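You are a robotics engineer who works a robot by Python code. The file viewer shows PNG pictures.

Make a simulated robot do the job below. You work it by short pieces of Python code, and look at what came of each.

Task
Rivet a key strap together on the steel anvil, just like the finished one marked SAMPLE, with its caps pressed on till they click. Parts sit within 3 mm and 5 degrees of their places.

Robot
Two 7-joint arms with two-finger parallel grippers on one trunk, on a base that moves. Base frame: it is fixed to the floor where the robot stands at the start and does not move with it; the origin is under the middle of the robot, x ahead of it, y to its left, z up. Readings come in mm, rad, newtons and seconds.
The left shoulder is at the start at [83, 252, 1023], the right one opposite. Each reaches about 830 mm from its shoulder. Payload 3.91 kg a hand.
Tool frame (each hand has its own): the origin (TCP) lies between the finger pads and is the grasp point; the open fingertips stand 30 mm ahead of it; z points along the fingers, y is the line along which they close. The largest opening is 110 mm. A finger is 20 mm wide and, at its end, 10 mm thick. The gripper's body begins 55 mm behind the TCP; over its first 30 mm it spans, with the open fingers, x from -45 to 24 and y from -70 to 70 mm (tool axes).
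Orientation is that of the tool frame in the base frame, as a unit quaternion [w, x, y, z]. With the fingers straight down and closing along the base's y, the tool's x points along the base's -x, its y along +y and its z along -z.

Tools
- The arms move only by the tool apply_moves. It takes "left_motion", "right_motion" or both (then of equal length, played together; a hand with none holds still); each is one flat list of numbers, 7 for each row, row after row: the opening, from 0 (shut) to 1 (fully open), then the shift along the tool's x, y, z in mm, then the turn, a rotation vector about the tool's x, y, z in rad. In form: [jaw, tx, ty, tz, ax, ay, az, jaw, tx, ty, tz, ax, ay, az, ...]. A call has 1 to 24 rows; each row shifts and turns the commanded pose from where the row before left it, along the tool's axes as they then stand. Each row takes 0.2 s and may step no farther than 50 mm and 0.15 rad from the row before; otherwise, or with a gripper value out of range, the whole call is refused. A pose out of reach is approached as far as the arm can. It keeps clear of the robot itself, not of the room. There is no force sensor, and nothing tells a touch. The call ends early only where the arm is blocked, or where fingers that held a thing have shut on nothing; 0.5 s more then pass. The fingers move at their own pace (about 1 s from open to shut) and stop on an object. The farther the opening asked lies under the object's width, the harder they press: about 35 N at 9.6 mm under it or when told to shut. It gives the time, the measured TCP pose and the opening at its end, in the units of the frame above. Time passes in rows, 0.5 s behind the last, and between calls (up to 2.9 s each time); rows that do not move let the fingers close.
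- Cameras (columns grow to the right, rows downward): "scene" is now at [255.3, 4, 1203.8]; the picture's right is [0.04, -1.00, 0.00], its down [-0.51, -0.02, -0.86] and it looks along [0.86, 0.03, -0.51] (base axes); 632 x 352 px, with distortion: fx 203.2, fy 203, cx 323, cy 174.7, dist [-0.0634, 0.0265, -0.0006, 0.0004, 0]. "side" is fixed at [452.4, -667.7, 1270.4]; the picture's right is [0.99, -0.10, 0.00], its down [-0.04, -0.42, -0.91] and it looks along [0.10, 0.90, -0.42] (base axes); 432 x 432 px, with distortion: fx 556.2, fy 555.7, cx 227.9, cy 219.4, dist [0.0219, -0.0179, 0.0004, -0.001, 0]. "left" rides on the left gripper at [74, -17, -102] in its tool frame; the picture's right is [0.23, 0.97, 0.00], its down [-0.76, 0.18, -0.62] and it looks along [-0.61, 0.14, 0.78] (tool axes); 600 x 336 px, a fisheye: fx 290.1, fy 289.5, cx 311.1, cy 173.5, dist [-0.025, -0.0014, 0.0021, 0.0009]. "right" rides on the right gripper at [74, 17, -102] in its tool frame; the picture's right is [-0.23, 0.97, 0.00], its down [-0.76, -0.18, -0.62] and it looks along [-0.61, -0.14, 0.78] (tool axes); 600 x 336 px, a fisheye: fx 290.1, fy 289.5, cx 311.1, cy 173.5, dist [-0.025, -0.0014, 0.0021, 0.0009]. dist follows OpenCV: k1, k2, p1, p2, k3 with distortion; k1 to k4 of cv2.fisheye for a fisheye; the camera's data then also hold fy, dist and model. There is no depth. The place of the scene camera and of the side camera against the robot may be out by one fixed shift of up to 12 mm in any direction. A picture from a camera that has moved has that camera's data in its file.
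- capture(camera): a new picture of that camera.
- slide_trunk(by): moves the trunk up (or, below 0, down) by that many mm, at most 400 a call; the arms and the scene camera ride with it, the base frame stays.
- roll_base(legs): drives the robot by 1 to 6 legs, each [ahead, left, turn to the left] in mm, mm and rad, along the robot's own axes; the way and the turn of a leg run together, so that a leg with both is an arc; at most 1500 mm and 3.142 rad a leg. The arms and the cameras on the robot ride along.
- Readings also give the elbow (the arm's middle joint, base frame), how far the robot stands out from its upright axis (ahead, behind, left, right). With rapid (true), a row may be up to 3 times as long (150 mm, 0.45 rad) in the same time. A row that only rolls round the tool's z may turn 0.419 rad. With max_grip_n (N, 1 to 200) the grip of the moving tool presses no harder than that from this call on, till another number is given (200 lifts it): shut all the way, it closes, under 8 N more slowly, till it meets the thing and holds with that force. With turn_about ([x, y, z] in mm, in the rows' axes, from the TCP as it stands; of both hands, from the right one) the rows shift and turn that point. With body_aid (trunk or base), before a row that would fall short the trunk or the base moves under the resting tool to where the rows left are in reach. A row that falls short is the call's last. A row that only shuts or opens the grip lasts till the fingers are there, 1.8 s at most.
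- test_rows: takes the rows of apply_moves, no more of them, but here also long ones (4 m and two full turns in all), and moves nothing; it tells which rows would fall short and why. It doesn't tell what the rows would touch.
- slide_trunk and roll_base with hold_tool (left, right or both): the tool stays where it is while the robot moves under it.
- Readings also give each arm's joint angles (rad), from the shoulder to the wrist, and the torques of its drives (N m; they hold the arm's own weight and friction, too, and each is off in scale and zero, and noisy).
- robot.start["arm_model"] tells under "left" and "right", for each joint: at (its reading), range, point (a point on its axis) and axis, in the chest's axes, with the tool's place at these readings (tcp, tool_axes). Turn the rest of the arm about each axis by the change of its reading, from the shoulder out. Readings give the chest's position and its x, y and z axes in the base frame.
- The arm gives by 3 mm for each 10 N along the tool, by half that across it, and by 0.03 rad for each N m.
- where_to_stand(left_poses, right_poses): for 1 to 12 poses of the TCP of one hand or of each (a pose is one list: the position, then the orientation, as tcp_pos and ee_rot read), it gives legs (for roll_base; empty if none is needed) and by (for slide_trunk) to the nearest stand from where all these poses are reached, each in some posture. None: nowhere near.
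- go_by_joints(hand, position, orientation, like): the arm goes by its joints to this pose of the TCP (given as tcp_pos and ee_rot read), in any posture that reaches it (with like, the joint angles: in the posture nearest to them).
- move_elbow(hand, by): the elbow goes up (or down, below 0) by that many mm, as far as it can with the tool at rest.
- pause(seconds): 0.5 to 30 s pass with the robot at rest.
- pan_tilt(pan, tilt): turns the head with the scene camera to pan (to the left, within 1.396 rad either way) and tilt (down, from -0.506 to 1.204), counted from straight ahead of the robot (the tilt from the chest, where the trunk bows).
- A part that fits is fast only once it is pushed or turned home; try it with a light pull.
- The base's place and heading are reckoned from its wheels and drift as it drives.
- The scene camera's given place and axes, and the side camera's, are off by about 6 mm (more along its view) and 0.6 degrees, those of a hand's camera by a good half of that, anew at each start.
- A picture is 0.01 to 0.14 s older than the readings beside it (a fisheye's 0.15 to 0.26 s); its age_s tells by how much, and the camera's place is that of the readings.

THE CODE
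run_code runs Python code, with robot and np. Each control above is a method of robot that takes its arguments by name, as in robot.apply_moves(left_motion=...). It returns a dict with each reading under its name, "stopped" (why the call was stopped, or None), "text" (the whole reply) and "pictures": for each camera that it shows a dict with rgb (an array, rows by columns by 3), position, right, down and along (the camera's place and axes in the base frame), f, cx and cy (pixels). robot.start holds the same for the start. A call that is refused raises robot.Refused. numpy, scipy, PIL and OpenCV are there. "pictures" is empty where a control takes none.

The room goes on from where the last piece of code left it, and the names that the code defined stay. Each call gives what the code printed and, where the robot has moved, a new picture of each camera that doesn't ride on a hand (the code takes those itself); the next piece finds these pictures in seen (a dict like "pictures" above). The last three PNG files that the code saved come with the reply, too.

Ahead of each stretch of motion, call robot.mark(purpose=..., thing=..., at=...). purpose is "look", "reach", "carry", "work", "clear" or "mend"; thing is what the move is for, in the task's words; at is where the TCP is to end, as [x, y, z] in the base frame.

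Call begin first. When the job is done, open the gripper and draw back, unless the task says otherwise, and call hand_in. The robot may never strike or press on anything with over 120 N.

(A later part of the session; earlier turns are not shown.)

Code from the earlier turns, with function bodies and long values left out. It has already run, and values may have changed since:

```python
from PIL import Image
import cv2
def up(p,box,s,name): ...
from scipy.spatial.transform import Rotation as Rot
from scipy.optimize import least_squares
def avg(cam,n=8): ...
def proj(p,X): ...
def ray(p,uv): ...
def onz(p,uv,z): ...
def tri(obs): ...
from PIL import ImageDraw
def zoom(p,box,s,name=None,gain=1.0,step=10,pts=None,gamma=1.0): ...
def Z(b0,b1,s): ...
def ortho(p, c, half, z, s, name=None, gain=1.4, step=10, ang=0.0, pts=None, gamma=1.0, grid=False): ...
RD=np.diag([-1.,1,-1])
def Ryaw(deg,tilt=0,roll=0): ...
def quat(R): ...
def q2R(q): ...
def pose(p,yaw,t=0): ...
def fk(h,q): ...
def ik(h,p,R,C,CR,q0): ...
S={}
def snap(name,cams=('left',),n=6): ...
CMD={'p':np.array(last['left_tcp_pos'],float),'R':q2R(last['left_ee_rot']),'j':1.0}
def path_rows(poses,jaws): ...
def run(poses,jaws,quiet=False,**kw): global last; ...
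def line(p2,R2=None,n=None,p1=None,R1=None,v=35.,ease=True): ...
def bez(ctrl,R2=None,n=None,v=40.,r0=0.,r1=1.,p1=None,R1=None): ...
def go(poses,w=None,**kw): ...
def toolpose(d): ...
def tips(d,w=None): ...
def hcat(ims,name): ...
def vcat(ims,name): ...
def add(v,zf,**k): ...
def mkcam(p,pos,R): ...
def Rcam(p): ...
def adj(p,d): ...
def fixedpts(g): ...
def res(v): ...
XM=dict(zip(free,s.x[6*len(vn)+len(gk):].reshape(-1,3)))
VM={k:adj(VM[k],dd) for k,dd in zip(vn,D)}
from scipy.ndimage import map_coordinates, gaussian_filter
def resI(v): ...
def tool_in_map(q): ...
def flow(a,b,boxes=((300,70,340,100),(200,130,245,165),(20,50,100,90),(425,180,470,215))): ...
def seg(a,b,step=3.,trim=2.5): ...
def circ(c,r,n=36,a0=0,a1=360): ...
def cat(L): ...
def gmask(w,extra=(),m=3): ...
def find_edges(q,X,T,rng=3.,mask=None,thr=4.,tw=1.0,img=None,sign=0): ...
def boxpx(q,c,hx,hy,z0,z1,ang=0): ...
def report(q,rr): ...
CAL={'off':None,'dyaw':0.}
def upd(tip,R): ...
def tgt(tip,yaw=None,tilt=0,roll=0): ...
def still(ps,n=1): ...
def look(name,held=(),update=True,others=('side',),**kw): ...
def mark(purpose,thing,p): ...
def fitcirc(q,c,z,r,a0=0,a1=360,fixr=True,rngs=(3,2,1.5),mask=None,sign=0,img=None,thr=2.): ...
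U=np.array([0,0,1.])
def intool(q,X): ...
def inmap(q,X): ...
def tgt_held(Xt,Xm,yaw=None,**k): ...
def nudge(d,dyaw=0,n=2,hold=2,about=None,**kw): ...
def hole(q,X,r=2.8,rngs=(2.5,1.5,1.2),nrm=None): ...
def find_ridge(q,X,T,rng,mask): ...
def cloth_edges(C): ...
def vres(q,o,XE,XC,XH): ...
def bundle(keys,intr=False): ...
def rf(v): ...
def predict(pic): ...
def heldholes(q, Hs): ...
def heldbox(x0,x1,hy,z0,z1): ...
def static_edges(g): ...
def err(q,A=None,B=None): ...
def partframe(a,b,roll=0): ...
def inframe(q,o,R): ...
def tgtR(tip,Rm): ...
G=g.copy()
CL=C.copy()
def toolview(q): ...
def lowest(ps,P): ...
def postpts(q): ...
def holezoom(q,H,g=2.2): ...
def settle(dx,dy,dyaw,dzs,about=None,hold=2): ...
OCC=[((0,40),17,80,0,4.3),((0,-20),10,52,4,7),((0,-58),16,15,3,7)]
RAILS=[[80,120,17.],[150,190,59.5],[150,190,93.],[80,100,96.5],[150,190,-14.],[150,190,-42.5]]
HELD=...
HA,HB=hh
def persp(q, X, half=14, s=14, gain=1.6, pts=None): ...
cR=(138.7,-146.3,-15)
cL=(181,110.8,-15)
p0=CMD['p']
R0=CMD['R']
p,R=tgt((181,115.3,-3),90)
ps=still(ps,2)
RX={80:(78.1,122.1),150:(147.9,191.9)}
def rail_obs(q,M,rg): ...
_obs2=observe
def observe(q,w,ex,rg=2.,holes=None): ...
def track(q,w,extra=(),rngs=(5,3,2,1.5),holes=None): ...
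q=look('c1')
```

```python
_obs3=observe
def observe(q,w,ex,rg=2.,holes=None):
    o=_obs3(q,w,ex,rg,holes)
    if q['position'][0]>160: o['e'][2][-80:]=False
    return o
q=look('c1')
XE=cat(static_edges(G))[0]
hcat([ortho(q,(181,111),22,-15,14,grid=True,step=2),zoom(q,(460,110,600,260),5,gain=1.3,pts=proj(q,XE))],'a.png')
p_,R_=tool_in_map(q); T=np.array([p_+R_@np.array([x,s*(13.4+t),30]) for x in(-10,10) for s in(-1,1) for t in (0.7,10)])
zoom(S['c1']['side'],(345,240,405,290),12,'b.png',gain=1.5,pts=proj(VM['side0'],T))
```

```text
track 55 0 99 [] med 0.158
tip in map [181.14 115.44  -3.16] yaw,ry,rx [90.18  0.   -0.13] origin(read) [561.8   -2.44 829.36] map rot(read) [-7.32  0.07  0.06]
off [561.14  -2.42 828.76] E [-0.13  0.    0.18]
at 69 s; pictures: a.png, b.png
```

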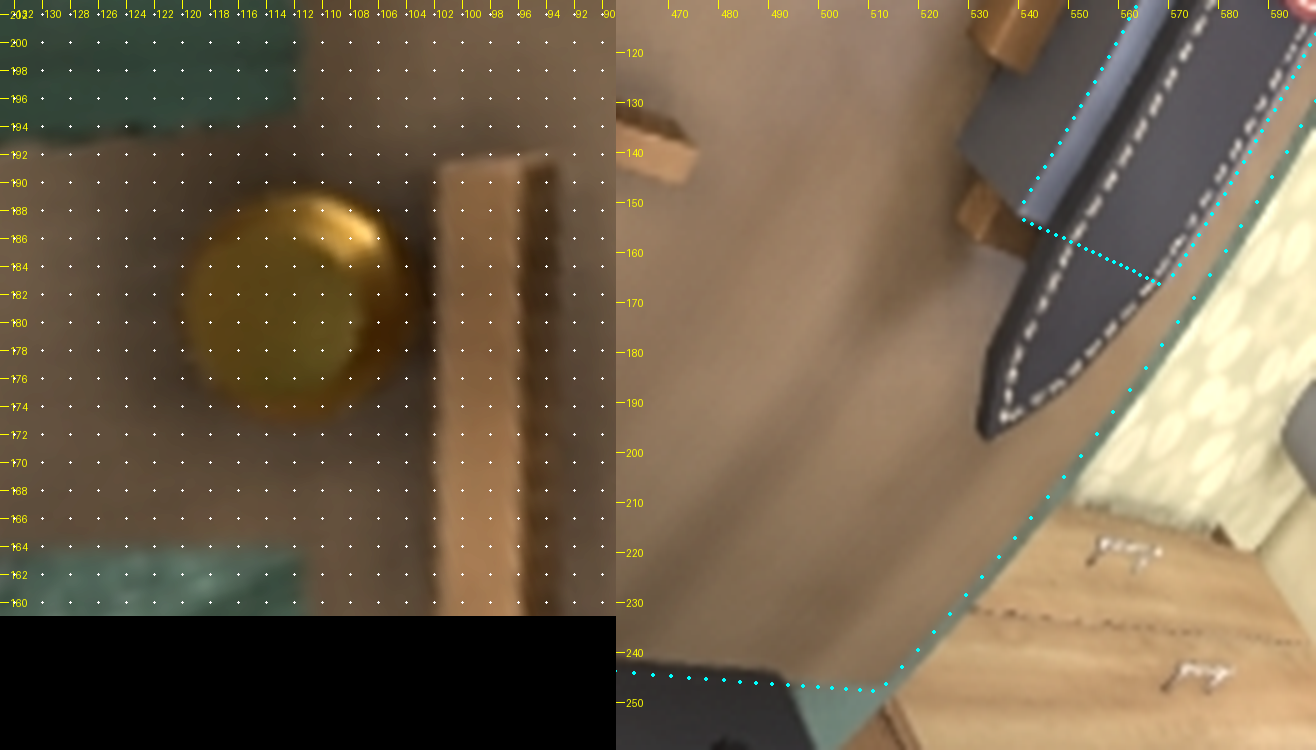

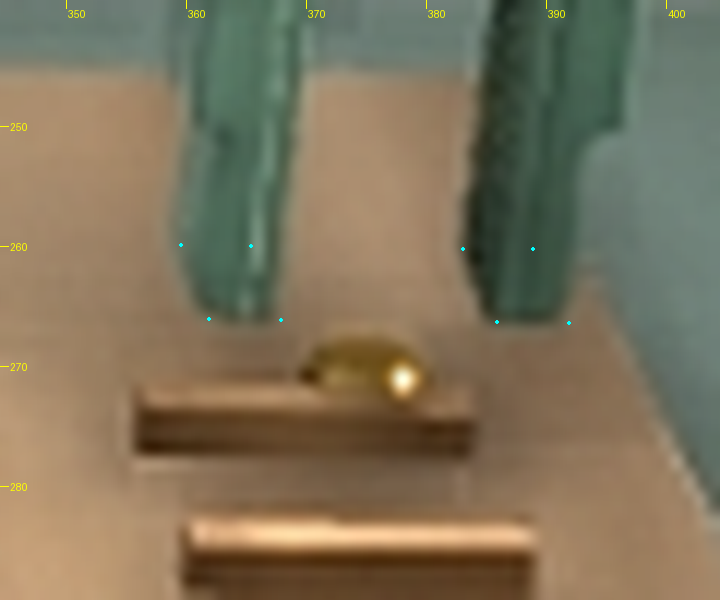

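```python
def capsil(q,c,prof,n=40,Rc=np.eye(3)):
    # silhouette support points of a turned shape; prof = [(r,z)...]
    t=np.linspace(0,2*np.pi,120,endpoint=False)
    X=np.vstack([np.c_[r*np.cos(t),r*np.sin(t),z+0*t] for r,z in prof])@Rc.T+np.array(c,float); uv=proj(q,X)
    a=np.linspace(0,2*np.pi,n,endpoint=False); N=np.c_[np.cos(a),np.sin(a)]; i=np.argmax(uv@N.T,0)
    return uv[i],N
def edge2d(im,uv,N,rg=1.5,thr=3):
    from scipy.ndimage import gaussian_filter1d
    o=np.arange(-rg-1,rg+1.01,.2);Pp=uv[:,None]+o[None,:,None]*N[:,None]
    prof=np.stack([map_coordinates(im[...,c].astype(float),[Pp[...,1],Pp[...,0]],order=1,mode='nearest') for c in range(im.shape[2])],-1)
    g=gaussian_filter1d(prof,2.5,axis=1,order=1)[...,0]*5
    i=np.argmax(g[:,5:-5],1)+5;ar=np.arange(len(i));a,b,c=g[ar,i-1],g[ar,i],g[ar,i+1]
    return uv+(o[i]+.1*(a-c)/np.minimum(a-2*b+c,-1e-9))[:,None]*N,(b>=a)&(b>=c)&(b>thr)
def notgold(q): im=q['rgb'].astype(float); return (im[...,2]-.3*im[...,1])[...,None]
def mkprof(v): return [(v[0],0),(8,v[1]),(8,v[2]),(v[3],v[4]),(2.5,v[4]+v[5])]
pv=np.array([6.5,1.3,4.3,5.7,7,.7]);cc={'R':[138.7,-146.3],'L':[181,111.2]}
VW=[('R',k) for k in('side0','y1','y2','y3','p2a','p2b','left1')]+[('L',k) for k in('c1','r1','r3','k4','k8','y1','y2','r7','left1')]
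for it in range(3):
    EO=[]
    for n,k in VW:
        qq=VM[k];uv,N=capsil(qq,list(cc[n])+[-18],mkprof(pv));e,ok=edge2d(notgold(qq),uv,N)
        if n=='L' and k not in('c1','left1'):
            dn=proj(qq,cc[n]+[-20.] if isinstance(cc[n],list) else list(cc[n])+[-20.])[0]-proj(qq,list(cc[n])+[-18.])[0];dn/=np.linalg.norm(dn); ok&=N@dn<.2
        EO.append((n,qq,e,N,ok))
    def f(v):
        c={'R':v[6:8],'L':v[8:10]}
        return np.concatenate([np.sum((capsil(qq,list(c[n])+[-18],mkprof(v[:6]))[0]-e)*N,1)[ok]+v[10] for n,qq,e,N,ok in EO]+[.2*(v[:6]-[6.5,1.3,4.3,5.7,7,.7])])
    s=least_squares(f,np.r_[pv,cc['R'],cc['L'],0],loss='soft_l1',f_scale=.2);pv=s.x[:6];cc={'R':list(s.x[6:8]),'L':list(s.x[8:10])};print(s.x,np.median(abs(s.fun)))
def capzoom(qq,c,h=20,s=9,e=None,gain=1.6):
    u=np.round(proj(qq,np.array(c)+[0,0,3])[0]).astype(int); return zoom(qq,(u[0]-h,u[1]-h,u[0]+h,u[1]+h),s,gain=gain,pts=capsil(qq,c,mkprof(pv))[0] if e is None else e)
vcat([hcat([capzoom(VM[k],cc['R']+[-18]) for k in('side0','y1','y2','p2b')],None),hcat([capzoom(VM[k],cc['L']+[-18]) for k in('c1','r1','y1','k8')],None)],'a.png')
```

```text
[   6.58    1.41    4.1     6.48    5.84    0.7   138.94 -146.23  181.24  110.95    0.09] 0.2790583198104506
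[   6.39    1.65    3.39    7.84    4.09    0.7   138.89 -146.17  181.37  111.08    0.23] 0.2926460351877385
[   6.11    2.03    2.24    7.85    3.75    0.7   138.79 -146.04  181.44  111.16    0.39] 0.30759786151048707
at 69 s; pictures: a.png
```

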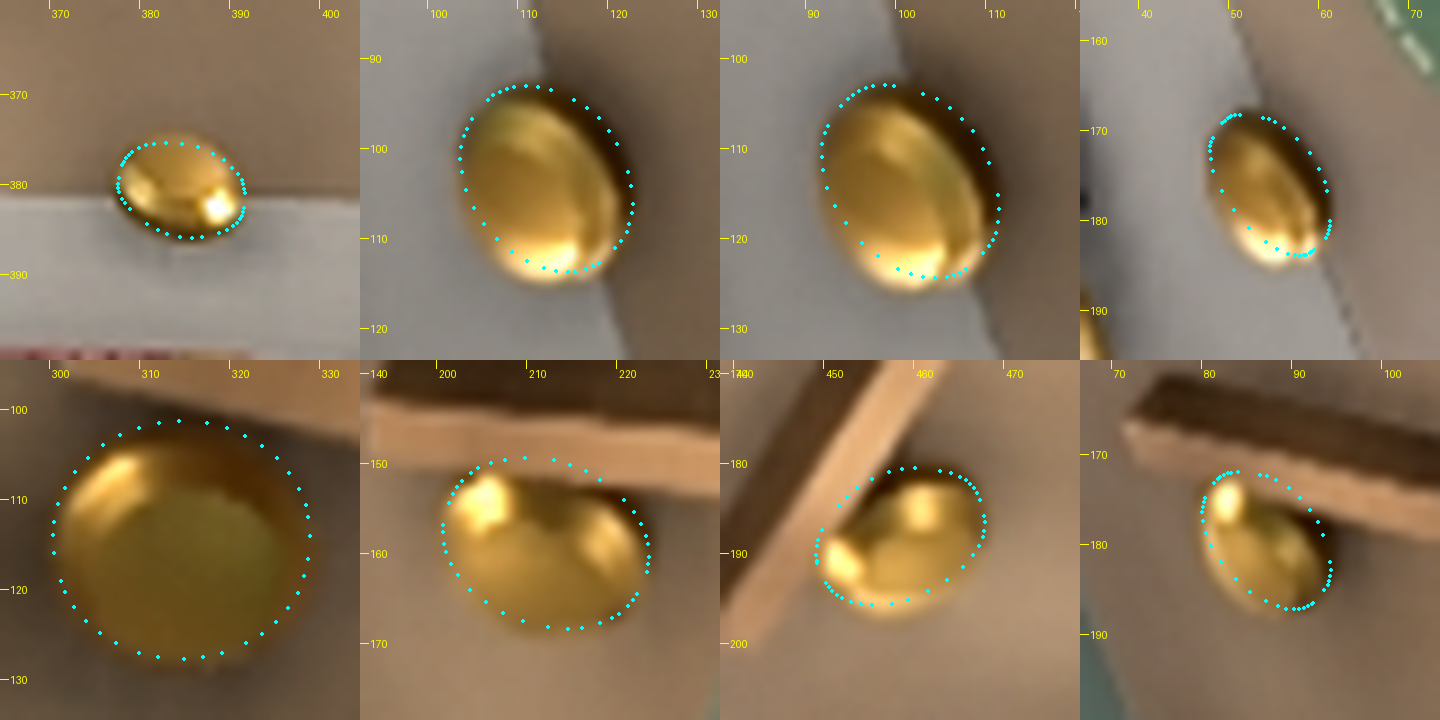

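```python
pv=np.array([6.5,1.3,4.2,5.8,6.8,.7])
p,R=tgt((181.2,115.2,-16.9),90)
mark('reach','first cap',p)
go(still(line(p,R,n=4),2))
q=look('c2')
hcat([ortho(q,(181,111),22,-13.8,14,grid=True,step=2,gain=2),capzoom(q,(181.2,111.1,-18),25,12,gain=2.2)],'a.png')
```

```text
t 70.1 stopped None cmd [755.03  89.84 841.86] tcp [756.8, 90.0, 843.3] drot [-0.09 -0.08  0.05] w 26.8
  q [2.262, 0.719, -1.689, 1.304, -1.489, 1.527, -0.944] tau [19.27, -2.04, 8.07, -0.18, -0.09, -0.29, 0.0] chest [151.5, -114.4, 1033.9] [86.5, -104.0, -0.171]
track 45 0 103 [] med 0.194
tip in map [181.19 115.62 -15.99] yaw,ry,rx [89.8  -0.16 -0.02] origin(read) [562.91  -2.73 829.29] map rot(read) [-6.93  0.08 -0.05]
off [561.11  -2.84 827.85] E [-0.02 -0.16 -0.02]
at 70 s; pictures: scene, side, a.png
```

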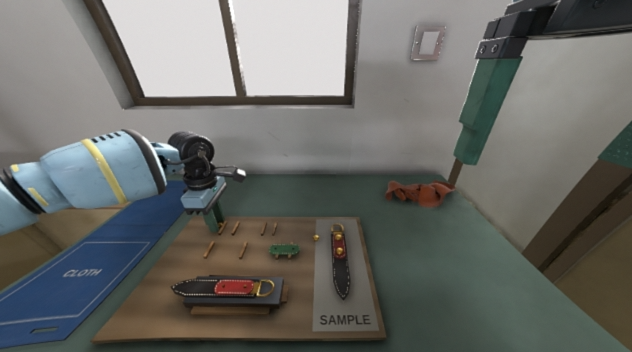

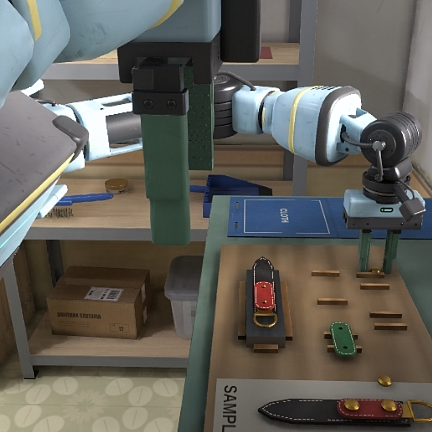

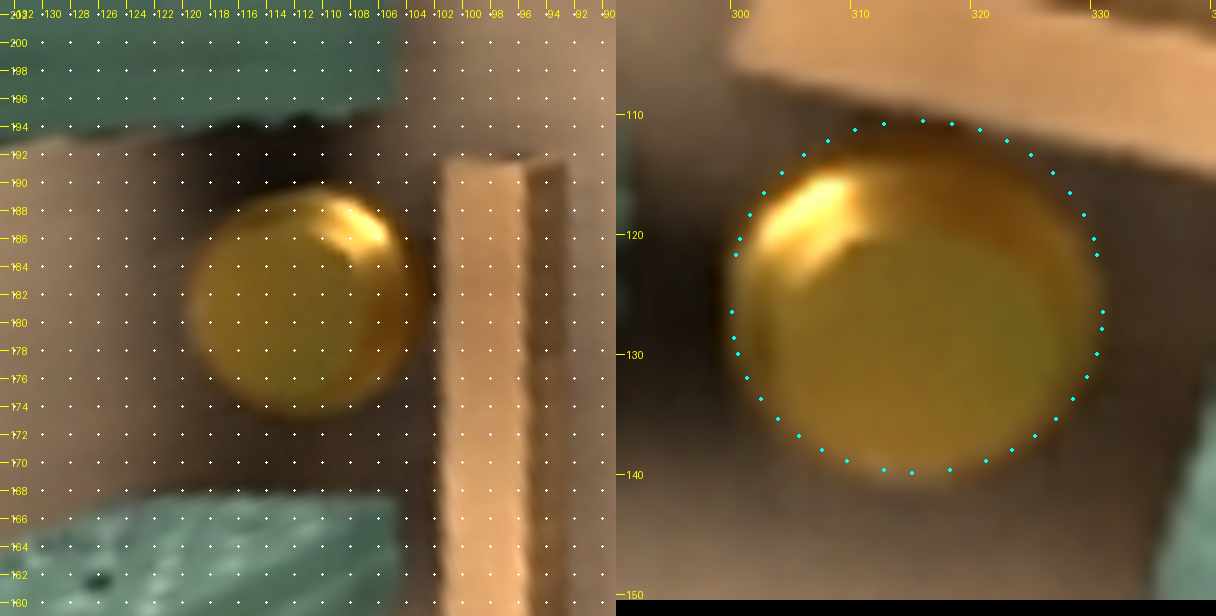

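```python
p=CMD['p']-.9*U
run([(p,CMD['R'])]*3,[CMD['j'],CMD['j'],0.],max_grip_n=20)
q=look('c3')
hcat([ortho(q,(181,111),18,-13.8,14,grid=True,step=2,gain=2),capzoom(q,(181.2,111.4,-18),22,12,gain=2.2),zoom(S['c3']['side'],(350,245,400,290),10,gain=1.8)],'a.png')
print(intool(q,(181.2,111.4,-18)))
```

```text
t 71.6 stopped None cmd [755.03  89.84 840.96] tcp [756.1, 89.8, 841.4] drot [-0.09 -0.08  0.05] w 14.8
  q [2.26, 0.719, -1.689, 1.304, -1.491, 1.527, -0.944] tau [19.33, -1.79, 8.24, -0.08, -0.04, -0.3, -0.03] chest [151.5, -114.4, 1033.9] [86.5, -104.0, -0.171]
track 53 0 100 [] med 0.181
tip in map [181.14 114.95 -16.62] yaw,ry,rx [89.63 -0.29  0.01] origin(read) [562.34  -2.27 828.02] map rot(read) [-6.76  0.21 -0.06]
off [561.23  -2.19 827.58] E [ 0.01 -0.29 -0.19]
[ 3.55 -0.08 31.38]
at 72 s; pictures: scene, side, a.png
```

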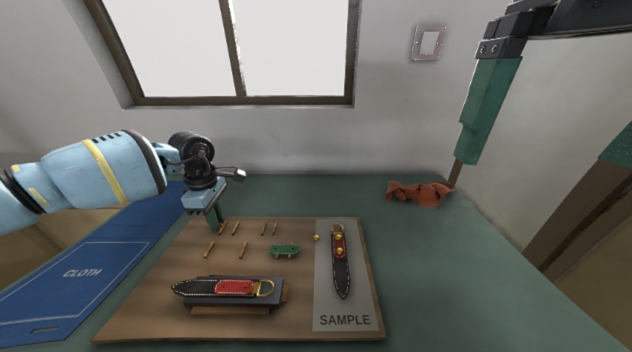

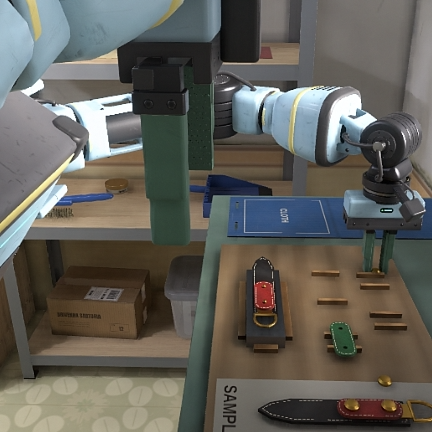

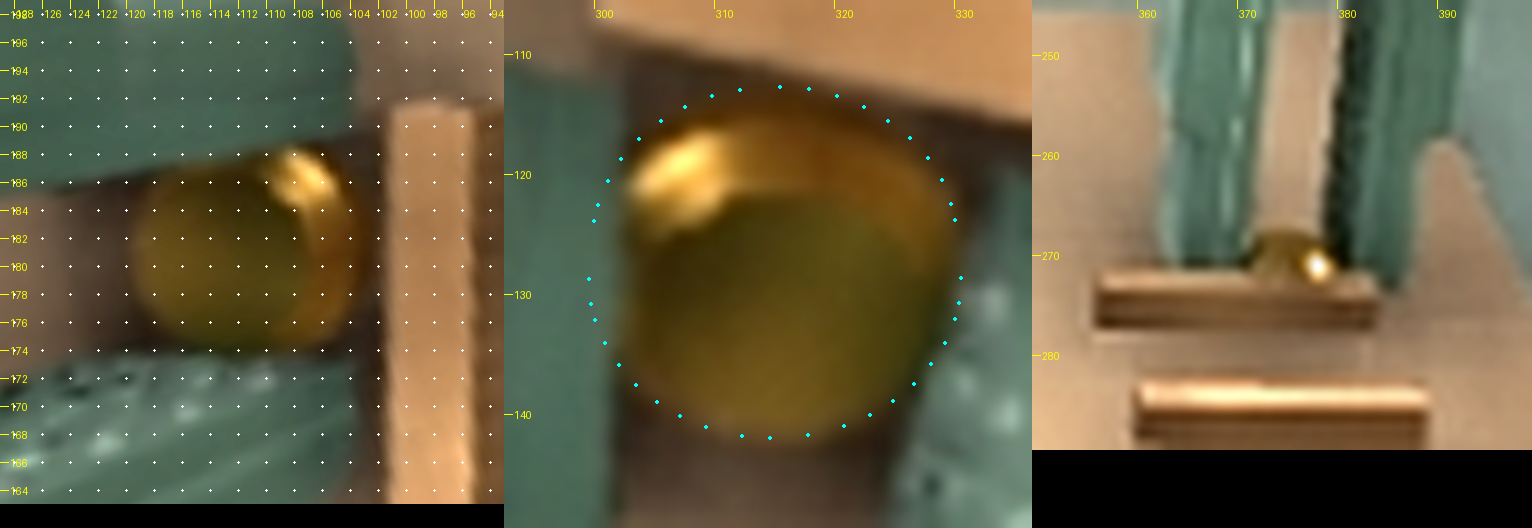

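```python
HC=np.array([3.75,.1,31.4]);HELD=heldbox(-5,12.5,8.5,24,31.5)
for k in('r5','r6','r7'):
    VM[k],_=track(VM[k],S[k]['r']['left_gripper_width'],S[k]['ex'],rngs=(2,1.5))
print([onz(VM['r5'],u,13.0)[:2] for u in((323.7,100.),(305.8,163.9))],[onz(VM['r6'],u,13.)[:2] for u in((323.5,104.),(304.4,168.9))])
CAL['off']=np.array([560.7,-1.7,828.3]);CAL['dyaw']=0;CAL['E']=Rot.from_rotvec(np.radians([-.1,0,0])).as_matrix()
p,R=tgt_held(HC,(-.1,19.6,17),90)
mark('carry','first cap onto the left post',p-6*U)
p0=CMD['p']
ps=line(p0+13*U,n=2,ease=False)
ps+=bez([p0+65*U,p+40*U,p+5*U],R,p1=ps[-1][0],n=9)
ps+=line(p,R,n=2,p1=ps[-1][0],R1=R)
go(still(ps,2))
q=look('c4',HELD); print('cap',inmap(q,HC))
def heldcap(q,h=22,s=11,gain=2.2): return capzoom(toolview(q),RD@HC,h,s,gain=gain)
hcat([heldcap(q),ortho(q,(0,0),(25,40),9.1,9,grid=True,step=5,gain=1.8),zoom(S['c4']['side'],(240,265,290,320),8,gain=1.8)],'a.png')
zoom(q,(0,0,600,336),2.6,'b.png',step=20,gain=1.3,pts=S['c4']['e'])
```

```text
track 131 0 163 [] med 0.109
track 126 0 156 [] med 0.102
track 135 0 161 [] med 0.116
[array([  0.27, -20.83]), array([ 0.15, 19.6 ])] [array([  0.08, -20.62]), array([ 0.05, 19.43])]
t 74.7 stopped None cmd [563.55  21.48 876.69] tcp [564.7, 21.4, 876.9] drot [-0.09 -0.08 -0.13] w 14.8
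  q [2.365, 0.86, -1.66, 2.1, -1.435, 1.555, -0.293] tau [14.66, -2.17, 8.42, -0.18, 0.02, -0.31, -0.05] chest [151.9, -115.1, 1035.7] [86.5, -104.0, -0.171]
track 132 0 155 [] med 0.107
tip in map [-0.18 23.49 18.17] yaw,ry,rx [89.72 -0.11 -0.23] origin(read) [562.05  -1.98 828.73] map rot(read) [-6.85  0.01  0.16]
off [560.86  -1.86 828.52] E [-0.23 -0.11 -0.28]
cap [-0.29 19.73 16.79]
at 75 s; pictures: scene, side, a.png, b.png
```

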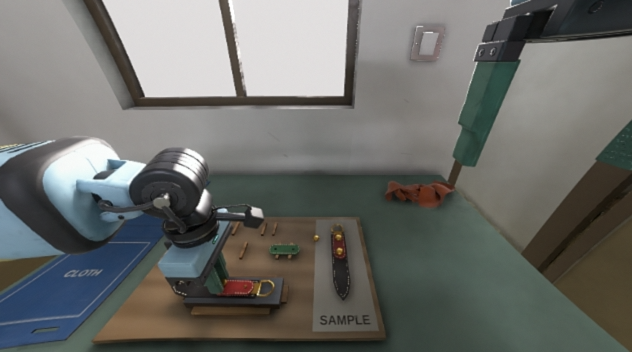

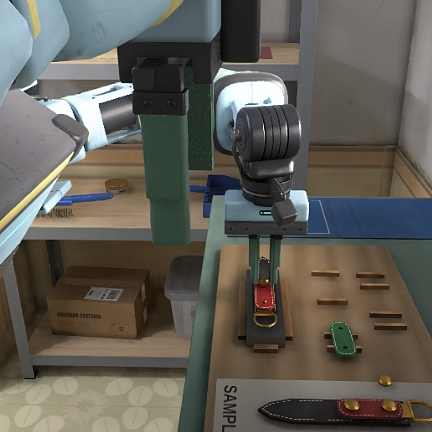

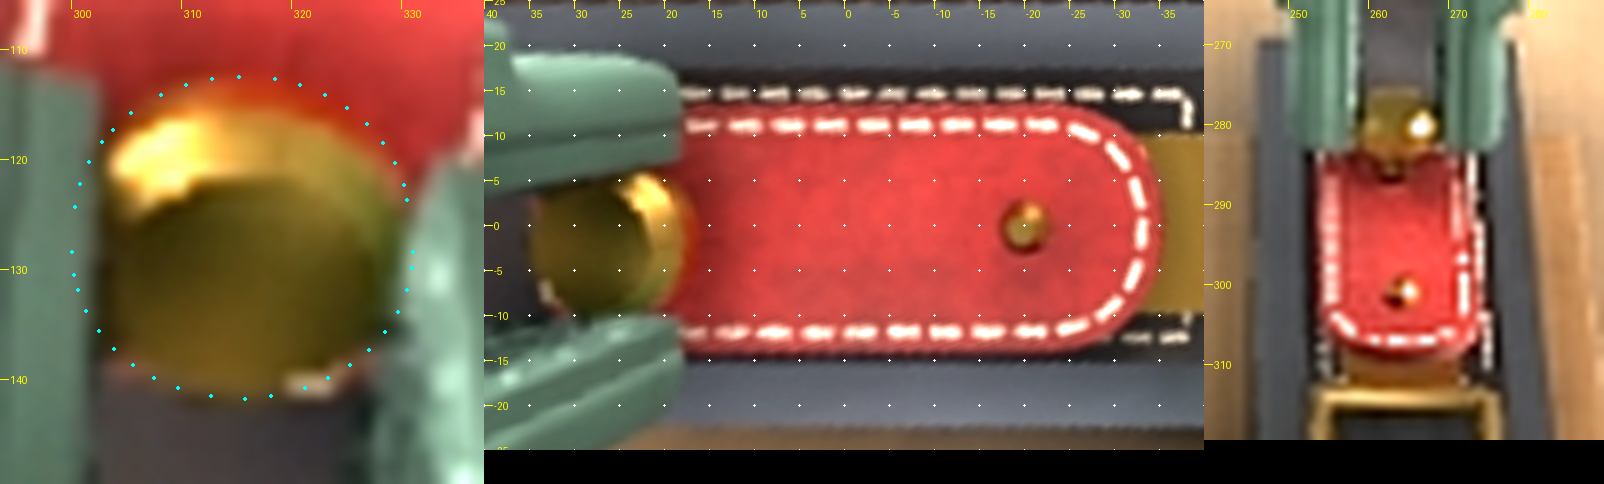

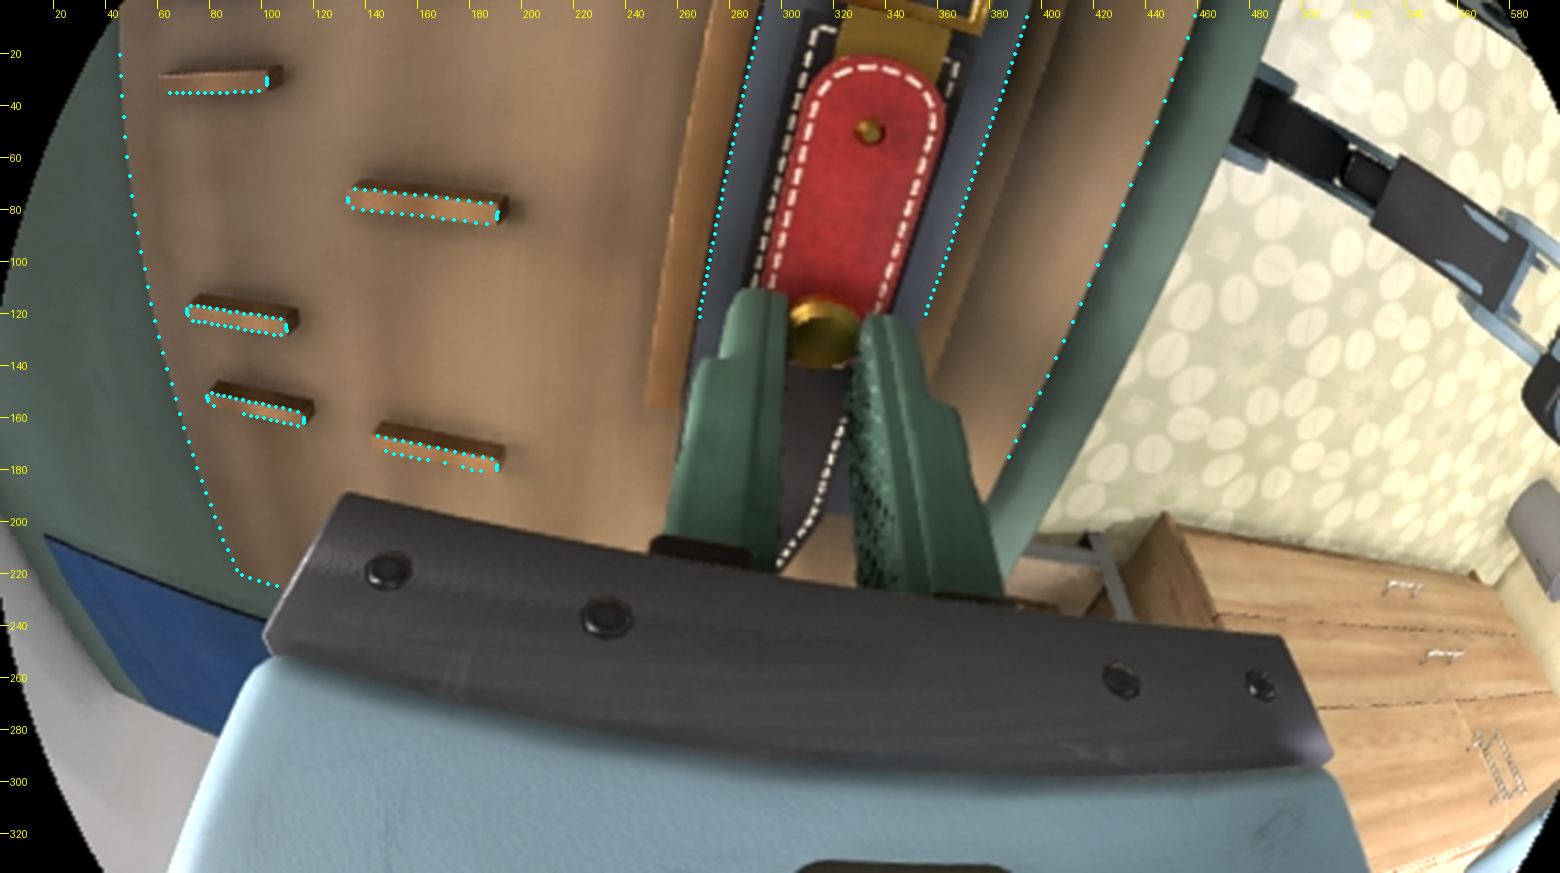

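```python
settle(0,0,0,[-2,-4,-5.6],about=HC)
q=look('c5',HELD); print('cap',inmap(q,HC))
def capview(k,box=(240,265,290,320)):
    q=VM[k]; return hcat([heldcap(q),ortho(q,(0,0),(25,40),9.1,9,grid=True,step=5,gain=1.8),zoom(S[k]['side'],box,8,gain=1.8)],'a.png')
capview('c5')
```

```text
t 75.8 stopped None cmd [563.55  21.48 871.09] tcp [564.6, 20.6, 871.6] drot [-0.08  0.09 -0.13] w 14.8
  q [2.354, 0.86, -1.663, 2.1, -1.445, 1.548, -0.291] tau [15.13, -2.53, 7.96, -0.18, -0.03, -0.16, -0.1] chest [151.9, -115.1, 1035.7] [86.5, -104.0, -0.171]
track 129 0 160 [] med 0.114
tip in map [ 0.01 23.35 12.95] yaw,ry,rx [89.72 -0.06 -0.2 ] origin(read) [561.69  -2.62 828.65] map rot(read) [-6.85  0.12  0.12]
off [560.69  -1.7  828.14] E [-0.2  -0.06 -0.28]
cap [-0.1  19.6  11.56]
at 76 s; pictures: scene, side, a.png
```

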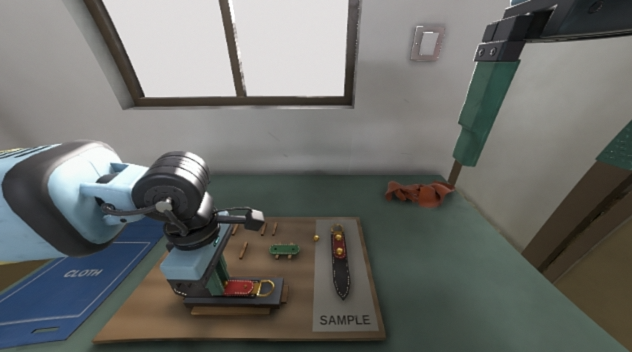

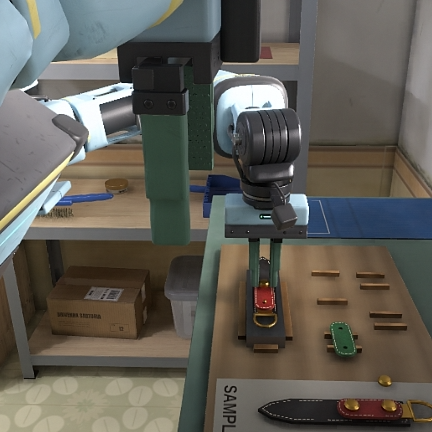

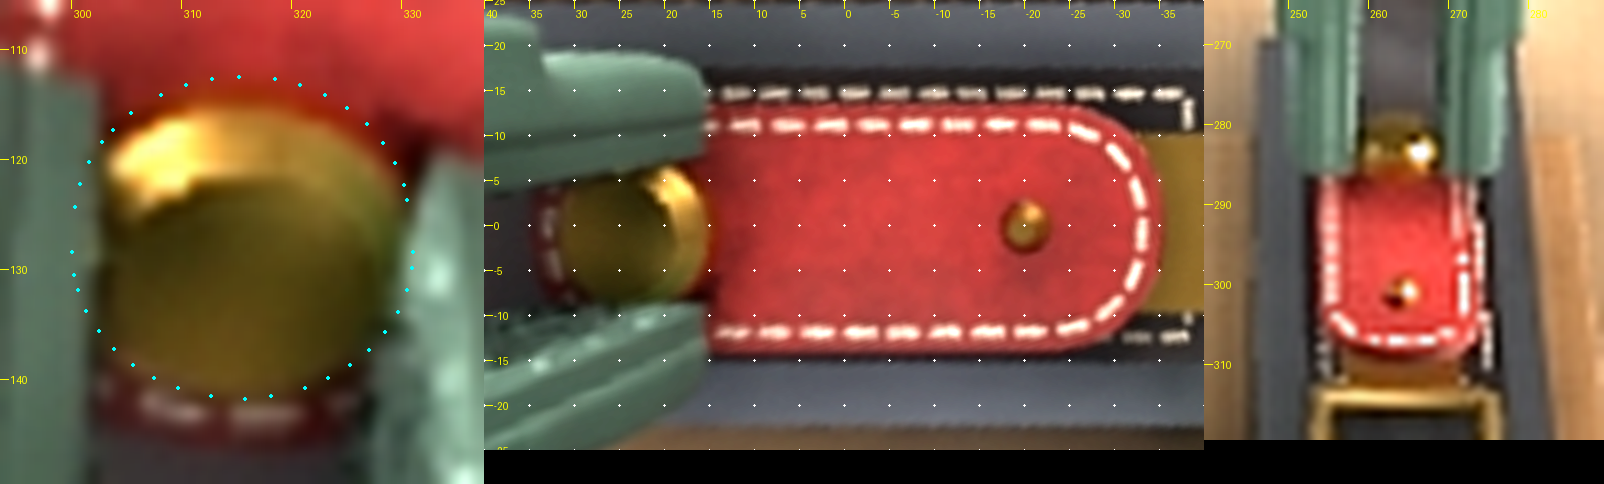

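```python
mark('work','first cap, pressed till it clicks',CMD['p']-2.5*U)
p0=CMD['p'];R=CMD['R'];Zfree=CMD['p'][2]-inmap(q,HC)[2]
go(still([(p0-d*U,R) for d in(1.8,3.6,5.4)],2),max_grip_n=35)
q=look('c6',HELD,update=False); c=inmap(q,HC); print('cap',c,'force~',(c[2]-(CMD['p'][2]-Zfree))/.3)
capview('c6')
```

```text
t 76.9 stopped None cmd [563.55  21.48 865.69] tcp [563.2, 21.1, 868.7] drot [-0.25 -0.07 -0.13] w 14.7
  q [2.347, 0.862, -1.665, 2.101, -1.454, 1.543, -0.291] tau [13.67, -1.85, 6.75, -0.33, -0.14, -0.28, -0.05] chest [151.7, -115.1, 1035.8] [86.5, -104.0, -0.171]
track 131 0 161 [] med 0.099
tip in map [-0.04 22.93  9.88] yaw,ry,rx [89.73 -0.14 -0.31] origin(read) [560.48  -1.79 828.82] map rot(read) [-6.86  0.03  0.08]
cap [-0.15 19.17  8.5 ] force~ 7.808795108602619
at 77 s; pictures: scene, side, a.png
```

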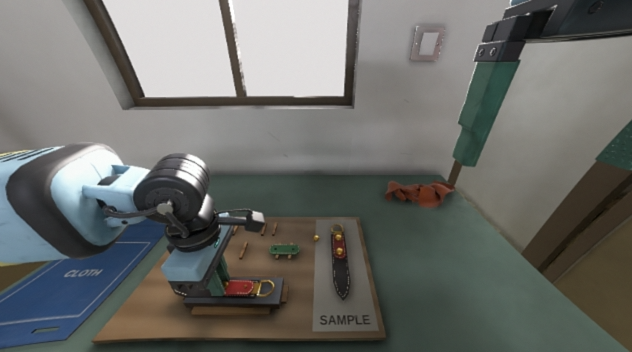

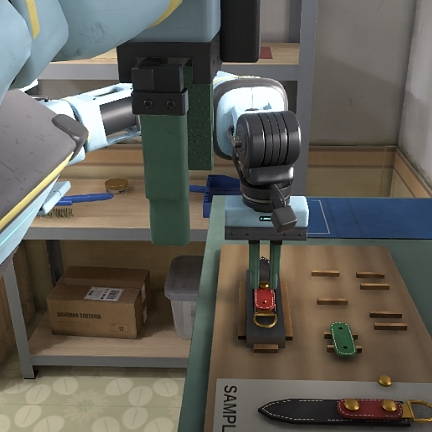

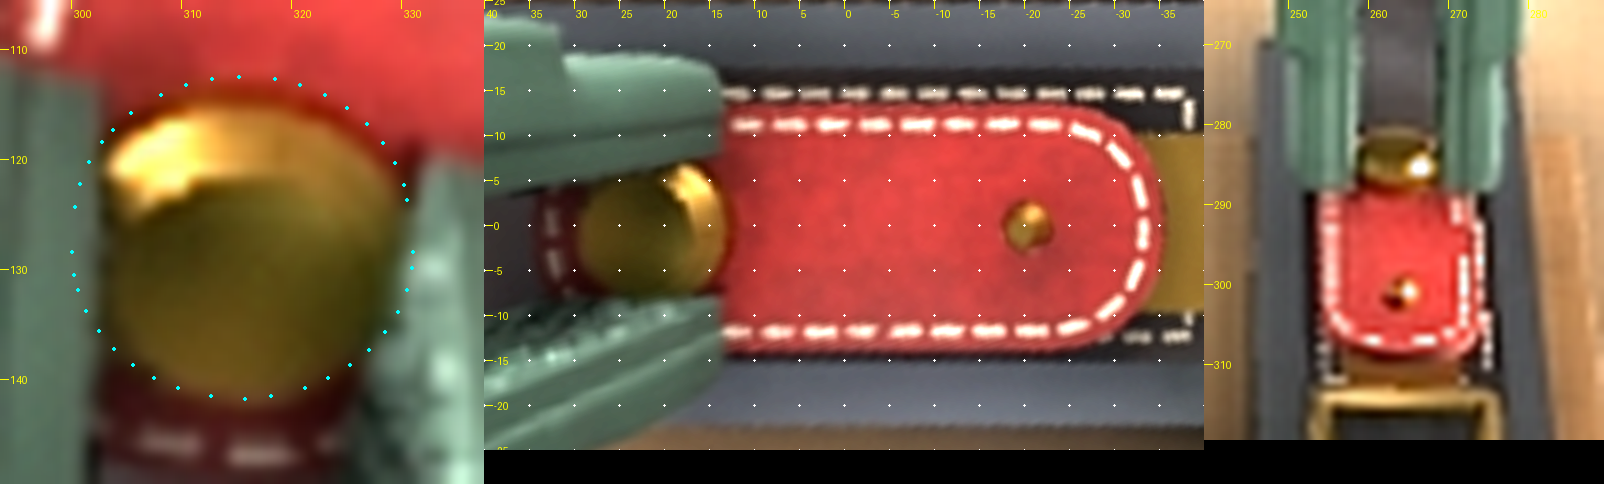

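```python
p0=CMD['p'];R=CMD['R']
go(still([(p0-d*U,R) for d in(2.5,5.2,8.)],2))
q=look('c7',HELD,update=False); c=inmap(q,HC); print('cap',c,'force~',(c[2]-(CMD['p'][2]-Zfree))/.3)
capview('c7')
hcat([heldcap(VM[k]) for k in('c5','c6','c7')],'b.png')
for k in('c6','c7'):print(flow(VM['c5']['rgb'],VM[k]['rgb'],((304,116,326,136),(270,108,300,140))))
```

```text
t 78.0 stopped None cmd [563.55  21.48 857.69] tcp [563.2, 21.2, 868.4] drot [-0.42 -0.22 -0.22] w 14.7
  q [2.342, 0.864, -1.663, 2.1, -1.457, 1.541, -0.293] tau [7.17, -2.4, 2.08, 0.2, -0.27, -0.53, -0.18] chest [150.4, -115.2, 1034.0] [86.5, -104.0, -0.171]
track 131 0 161 [] med 0.106
tip in map [-0.   22.91  9.65] yaw,ry,rx [89.71 -0.3  -0.44] origin(read) [560.53  -1.76 828.75] map rot(read) [-6.93  0.02  0.06]
cap [-0.12 19.15  8.28] force~ 33.73604114318894
[-0.13  0.08  0.22  0.17]
[-0.13  0.09  0.21  0.15]
at 78 s; pictures: scene, side, a.png, b.png
```

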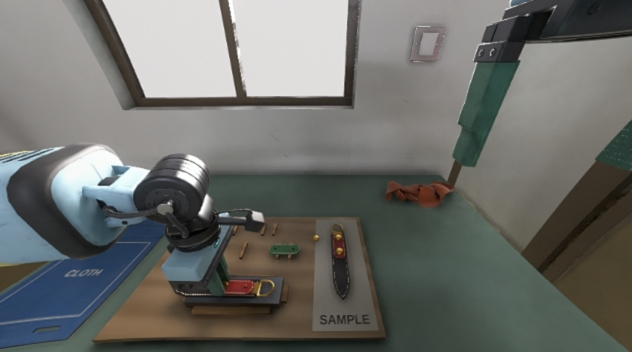

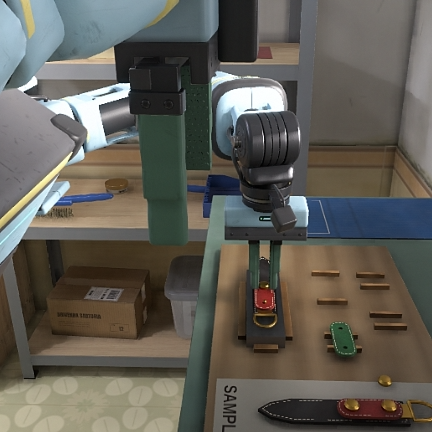

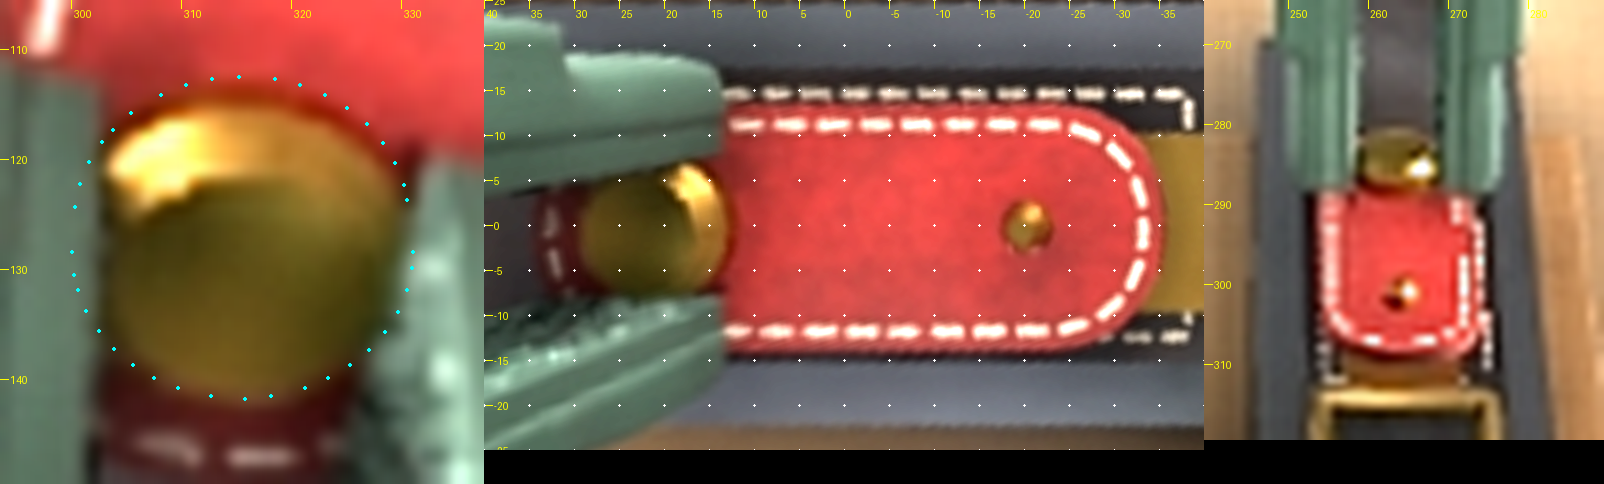

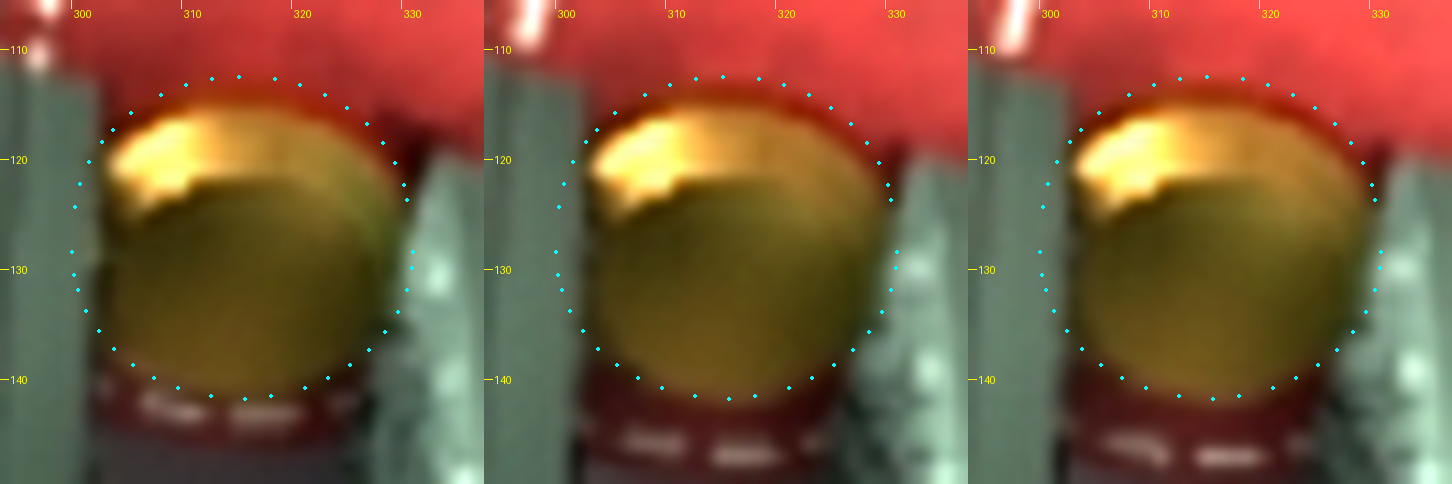

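```python
p0=CMD['p'].copy();p=p0.copy();p[2]=870.2
mark('work','first cap, light pull to check it',p)
go(still(line(p,n=4),2))
q=look('c8',HELD,update=False); c=inmap(q,HC); print('cap',c)
def toolortho(k,z=30.8): return ortho(toolview(VM[k]),(-10,0),(55,24),-z,9,grid=True,step=5,gain=1.8)
hcat([toolortho(k) for k in('c5','c6','c8')],'a.png')
BX=((303,142,322,153),(290,75,350,105),(308,25,365,50),(300,165,322,215),(130,70,195,100))
for k in('c5','c7','c8'):print(k,flow(VM['c6']['rgb'],VM[k]['rgb'],BX),flow(S['c6']['side']['rgb'],S[k]['side']['rgb'],((250,290,280,310),(248,265,280,287))))
```

```text
t 79.3 stopped None cmd [563.55  21.48 870.2 ] tcp [564.6, 20.9, 871.9] drot [-0.09 -0.08 -0.22] w 14.7
  q [2.346, 0.86, -1.658, 2.101, -1.45, 1.552, -0.29] tau [14.9, -3.28, 8.94, -0.24, -0.08, -0.35, -0.03] chest [151.7, -115.2, 1035.3] [86.5, -104.0, -0.171]
track 127 0 160 [] med 0.108
tip in map [-0.2  23.3  11.79] yaw,ry,rx [89.72 -0.07 -0.21] origin(read) [562.    -2.29 830.11] map rot(read) [-6.94 -0.03  0.13]
cap [-0.32 19.54 10.4 ]
c5 [  nan   nan  0.27 -2.73 -0.14 -1.48 -1.95  0.86  2.   -2.36] [-0.02 -0.09  0.01 -2.01]
c7 [ 0.02  0.28  0.01  0.24  0.04  0.13 -0.05  0.36  0.1   0.16] [-0.01 -0.03  0.06  0.21]
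c8 [ 0.45 -0.28  0.11 -0.84 -0.3  -1.11  0.48  1.15  0.89 -1.6 ] [-0.03 -0.2  -0.13 -1.26]
at 79 s; pictures: scene, side, a.png
```

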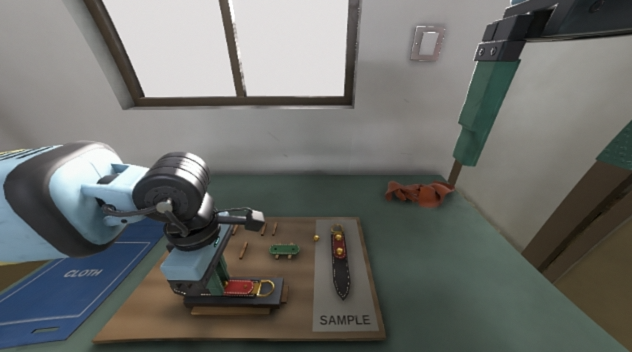

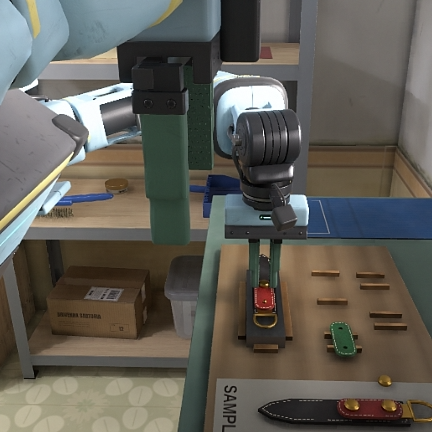

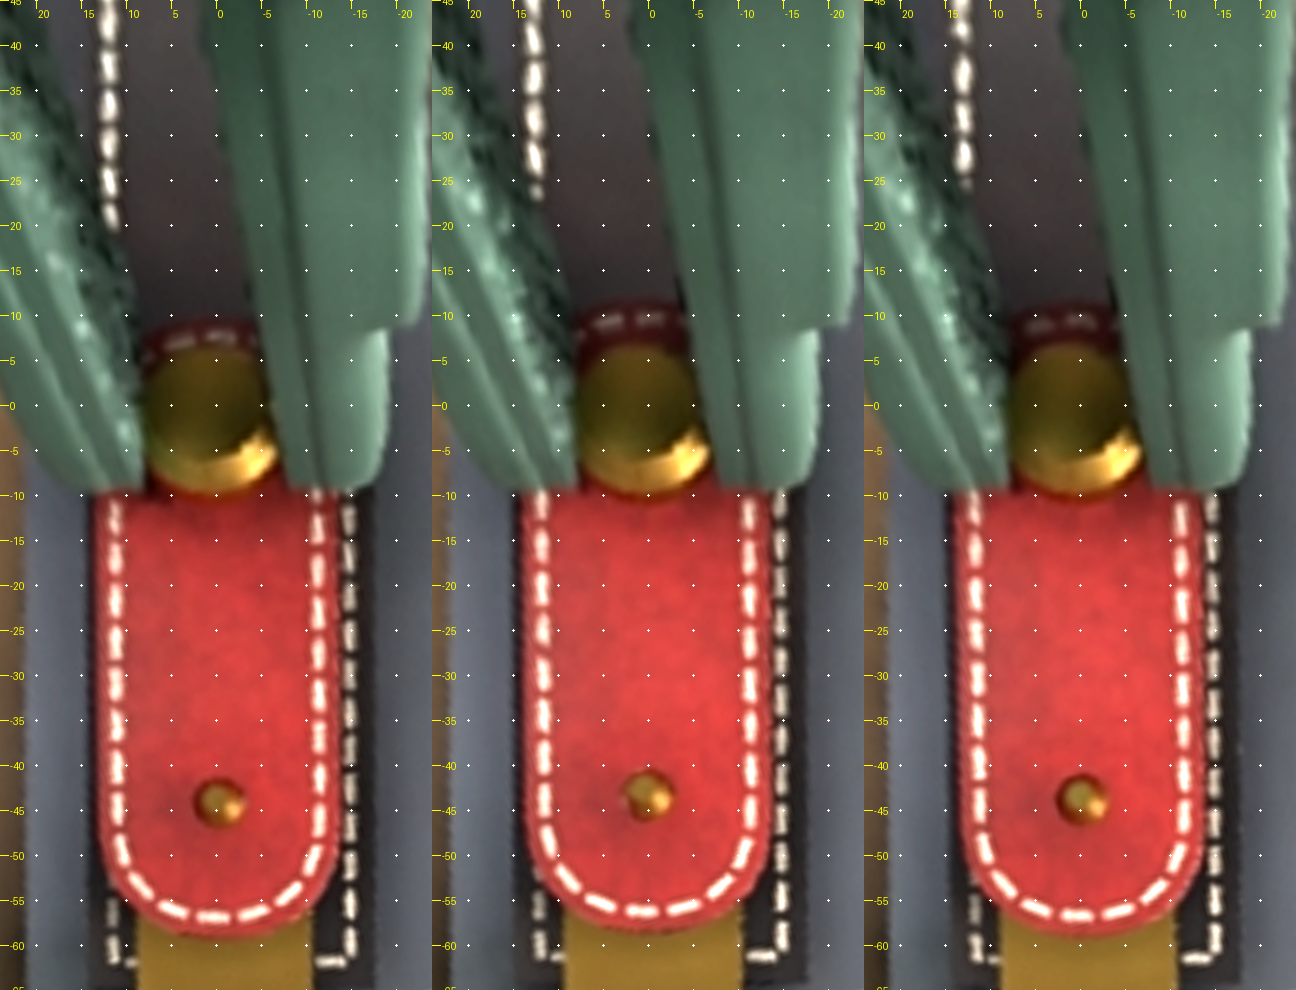

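```python
p=CMD['p'].copy();p[2]=867.0
mark('work','first cap, work set back on the anvil',p)
go(still(line(p,n=2),2))
q=look('c9',HELD,update=False); c=inmap(q,HC); print('cap',c)
print(flow(VM['c6']['rgb'],q['rgb'],BX))
hcat([toolortho(k) for k in('c6','c9')],'a.png')
```

```text
t 80.2 stopped None cmd [563.55  21.48 867.  ] tcp [563.8, 20.6, 869.4] drot [-0.01 -0.16 -0.22] w 14.7
  q [2.342, 0.86, -1.66, 2.101, -1.456, 1.548, -0.29] tau [13.88, -2.23, 7.69, -0.13, -0.05, -0.21, -0.1] chest [151.6, -115.3, 1035.3] [86.5, -104.0, -0.171]
track 132 0 160 [] med 0.11
tip in map [ 0.05 23.08 10.03] yaw,ry,rx [89.7  -0.11 -0.23] origin(read) [561.02  -2.31 829.37] map rot(read) [-6.92 -0.08  0.23]
cap [-0.07 19.32  8.65]
[ 0.06 -0.03 -0.03  0.06 -0.11 -0.02  0.08 -0.06  0.13 -0.18]
at 80 s; pictures: scene, side, a.png
```

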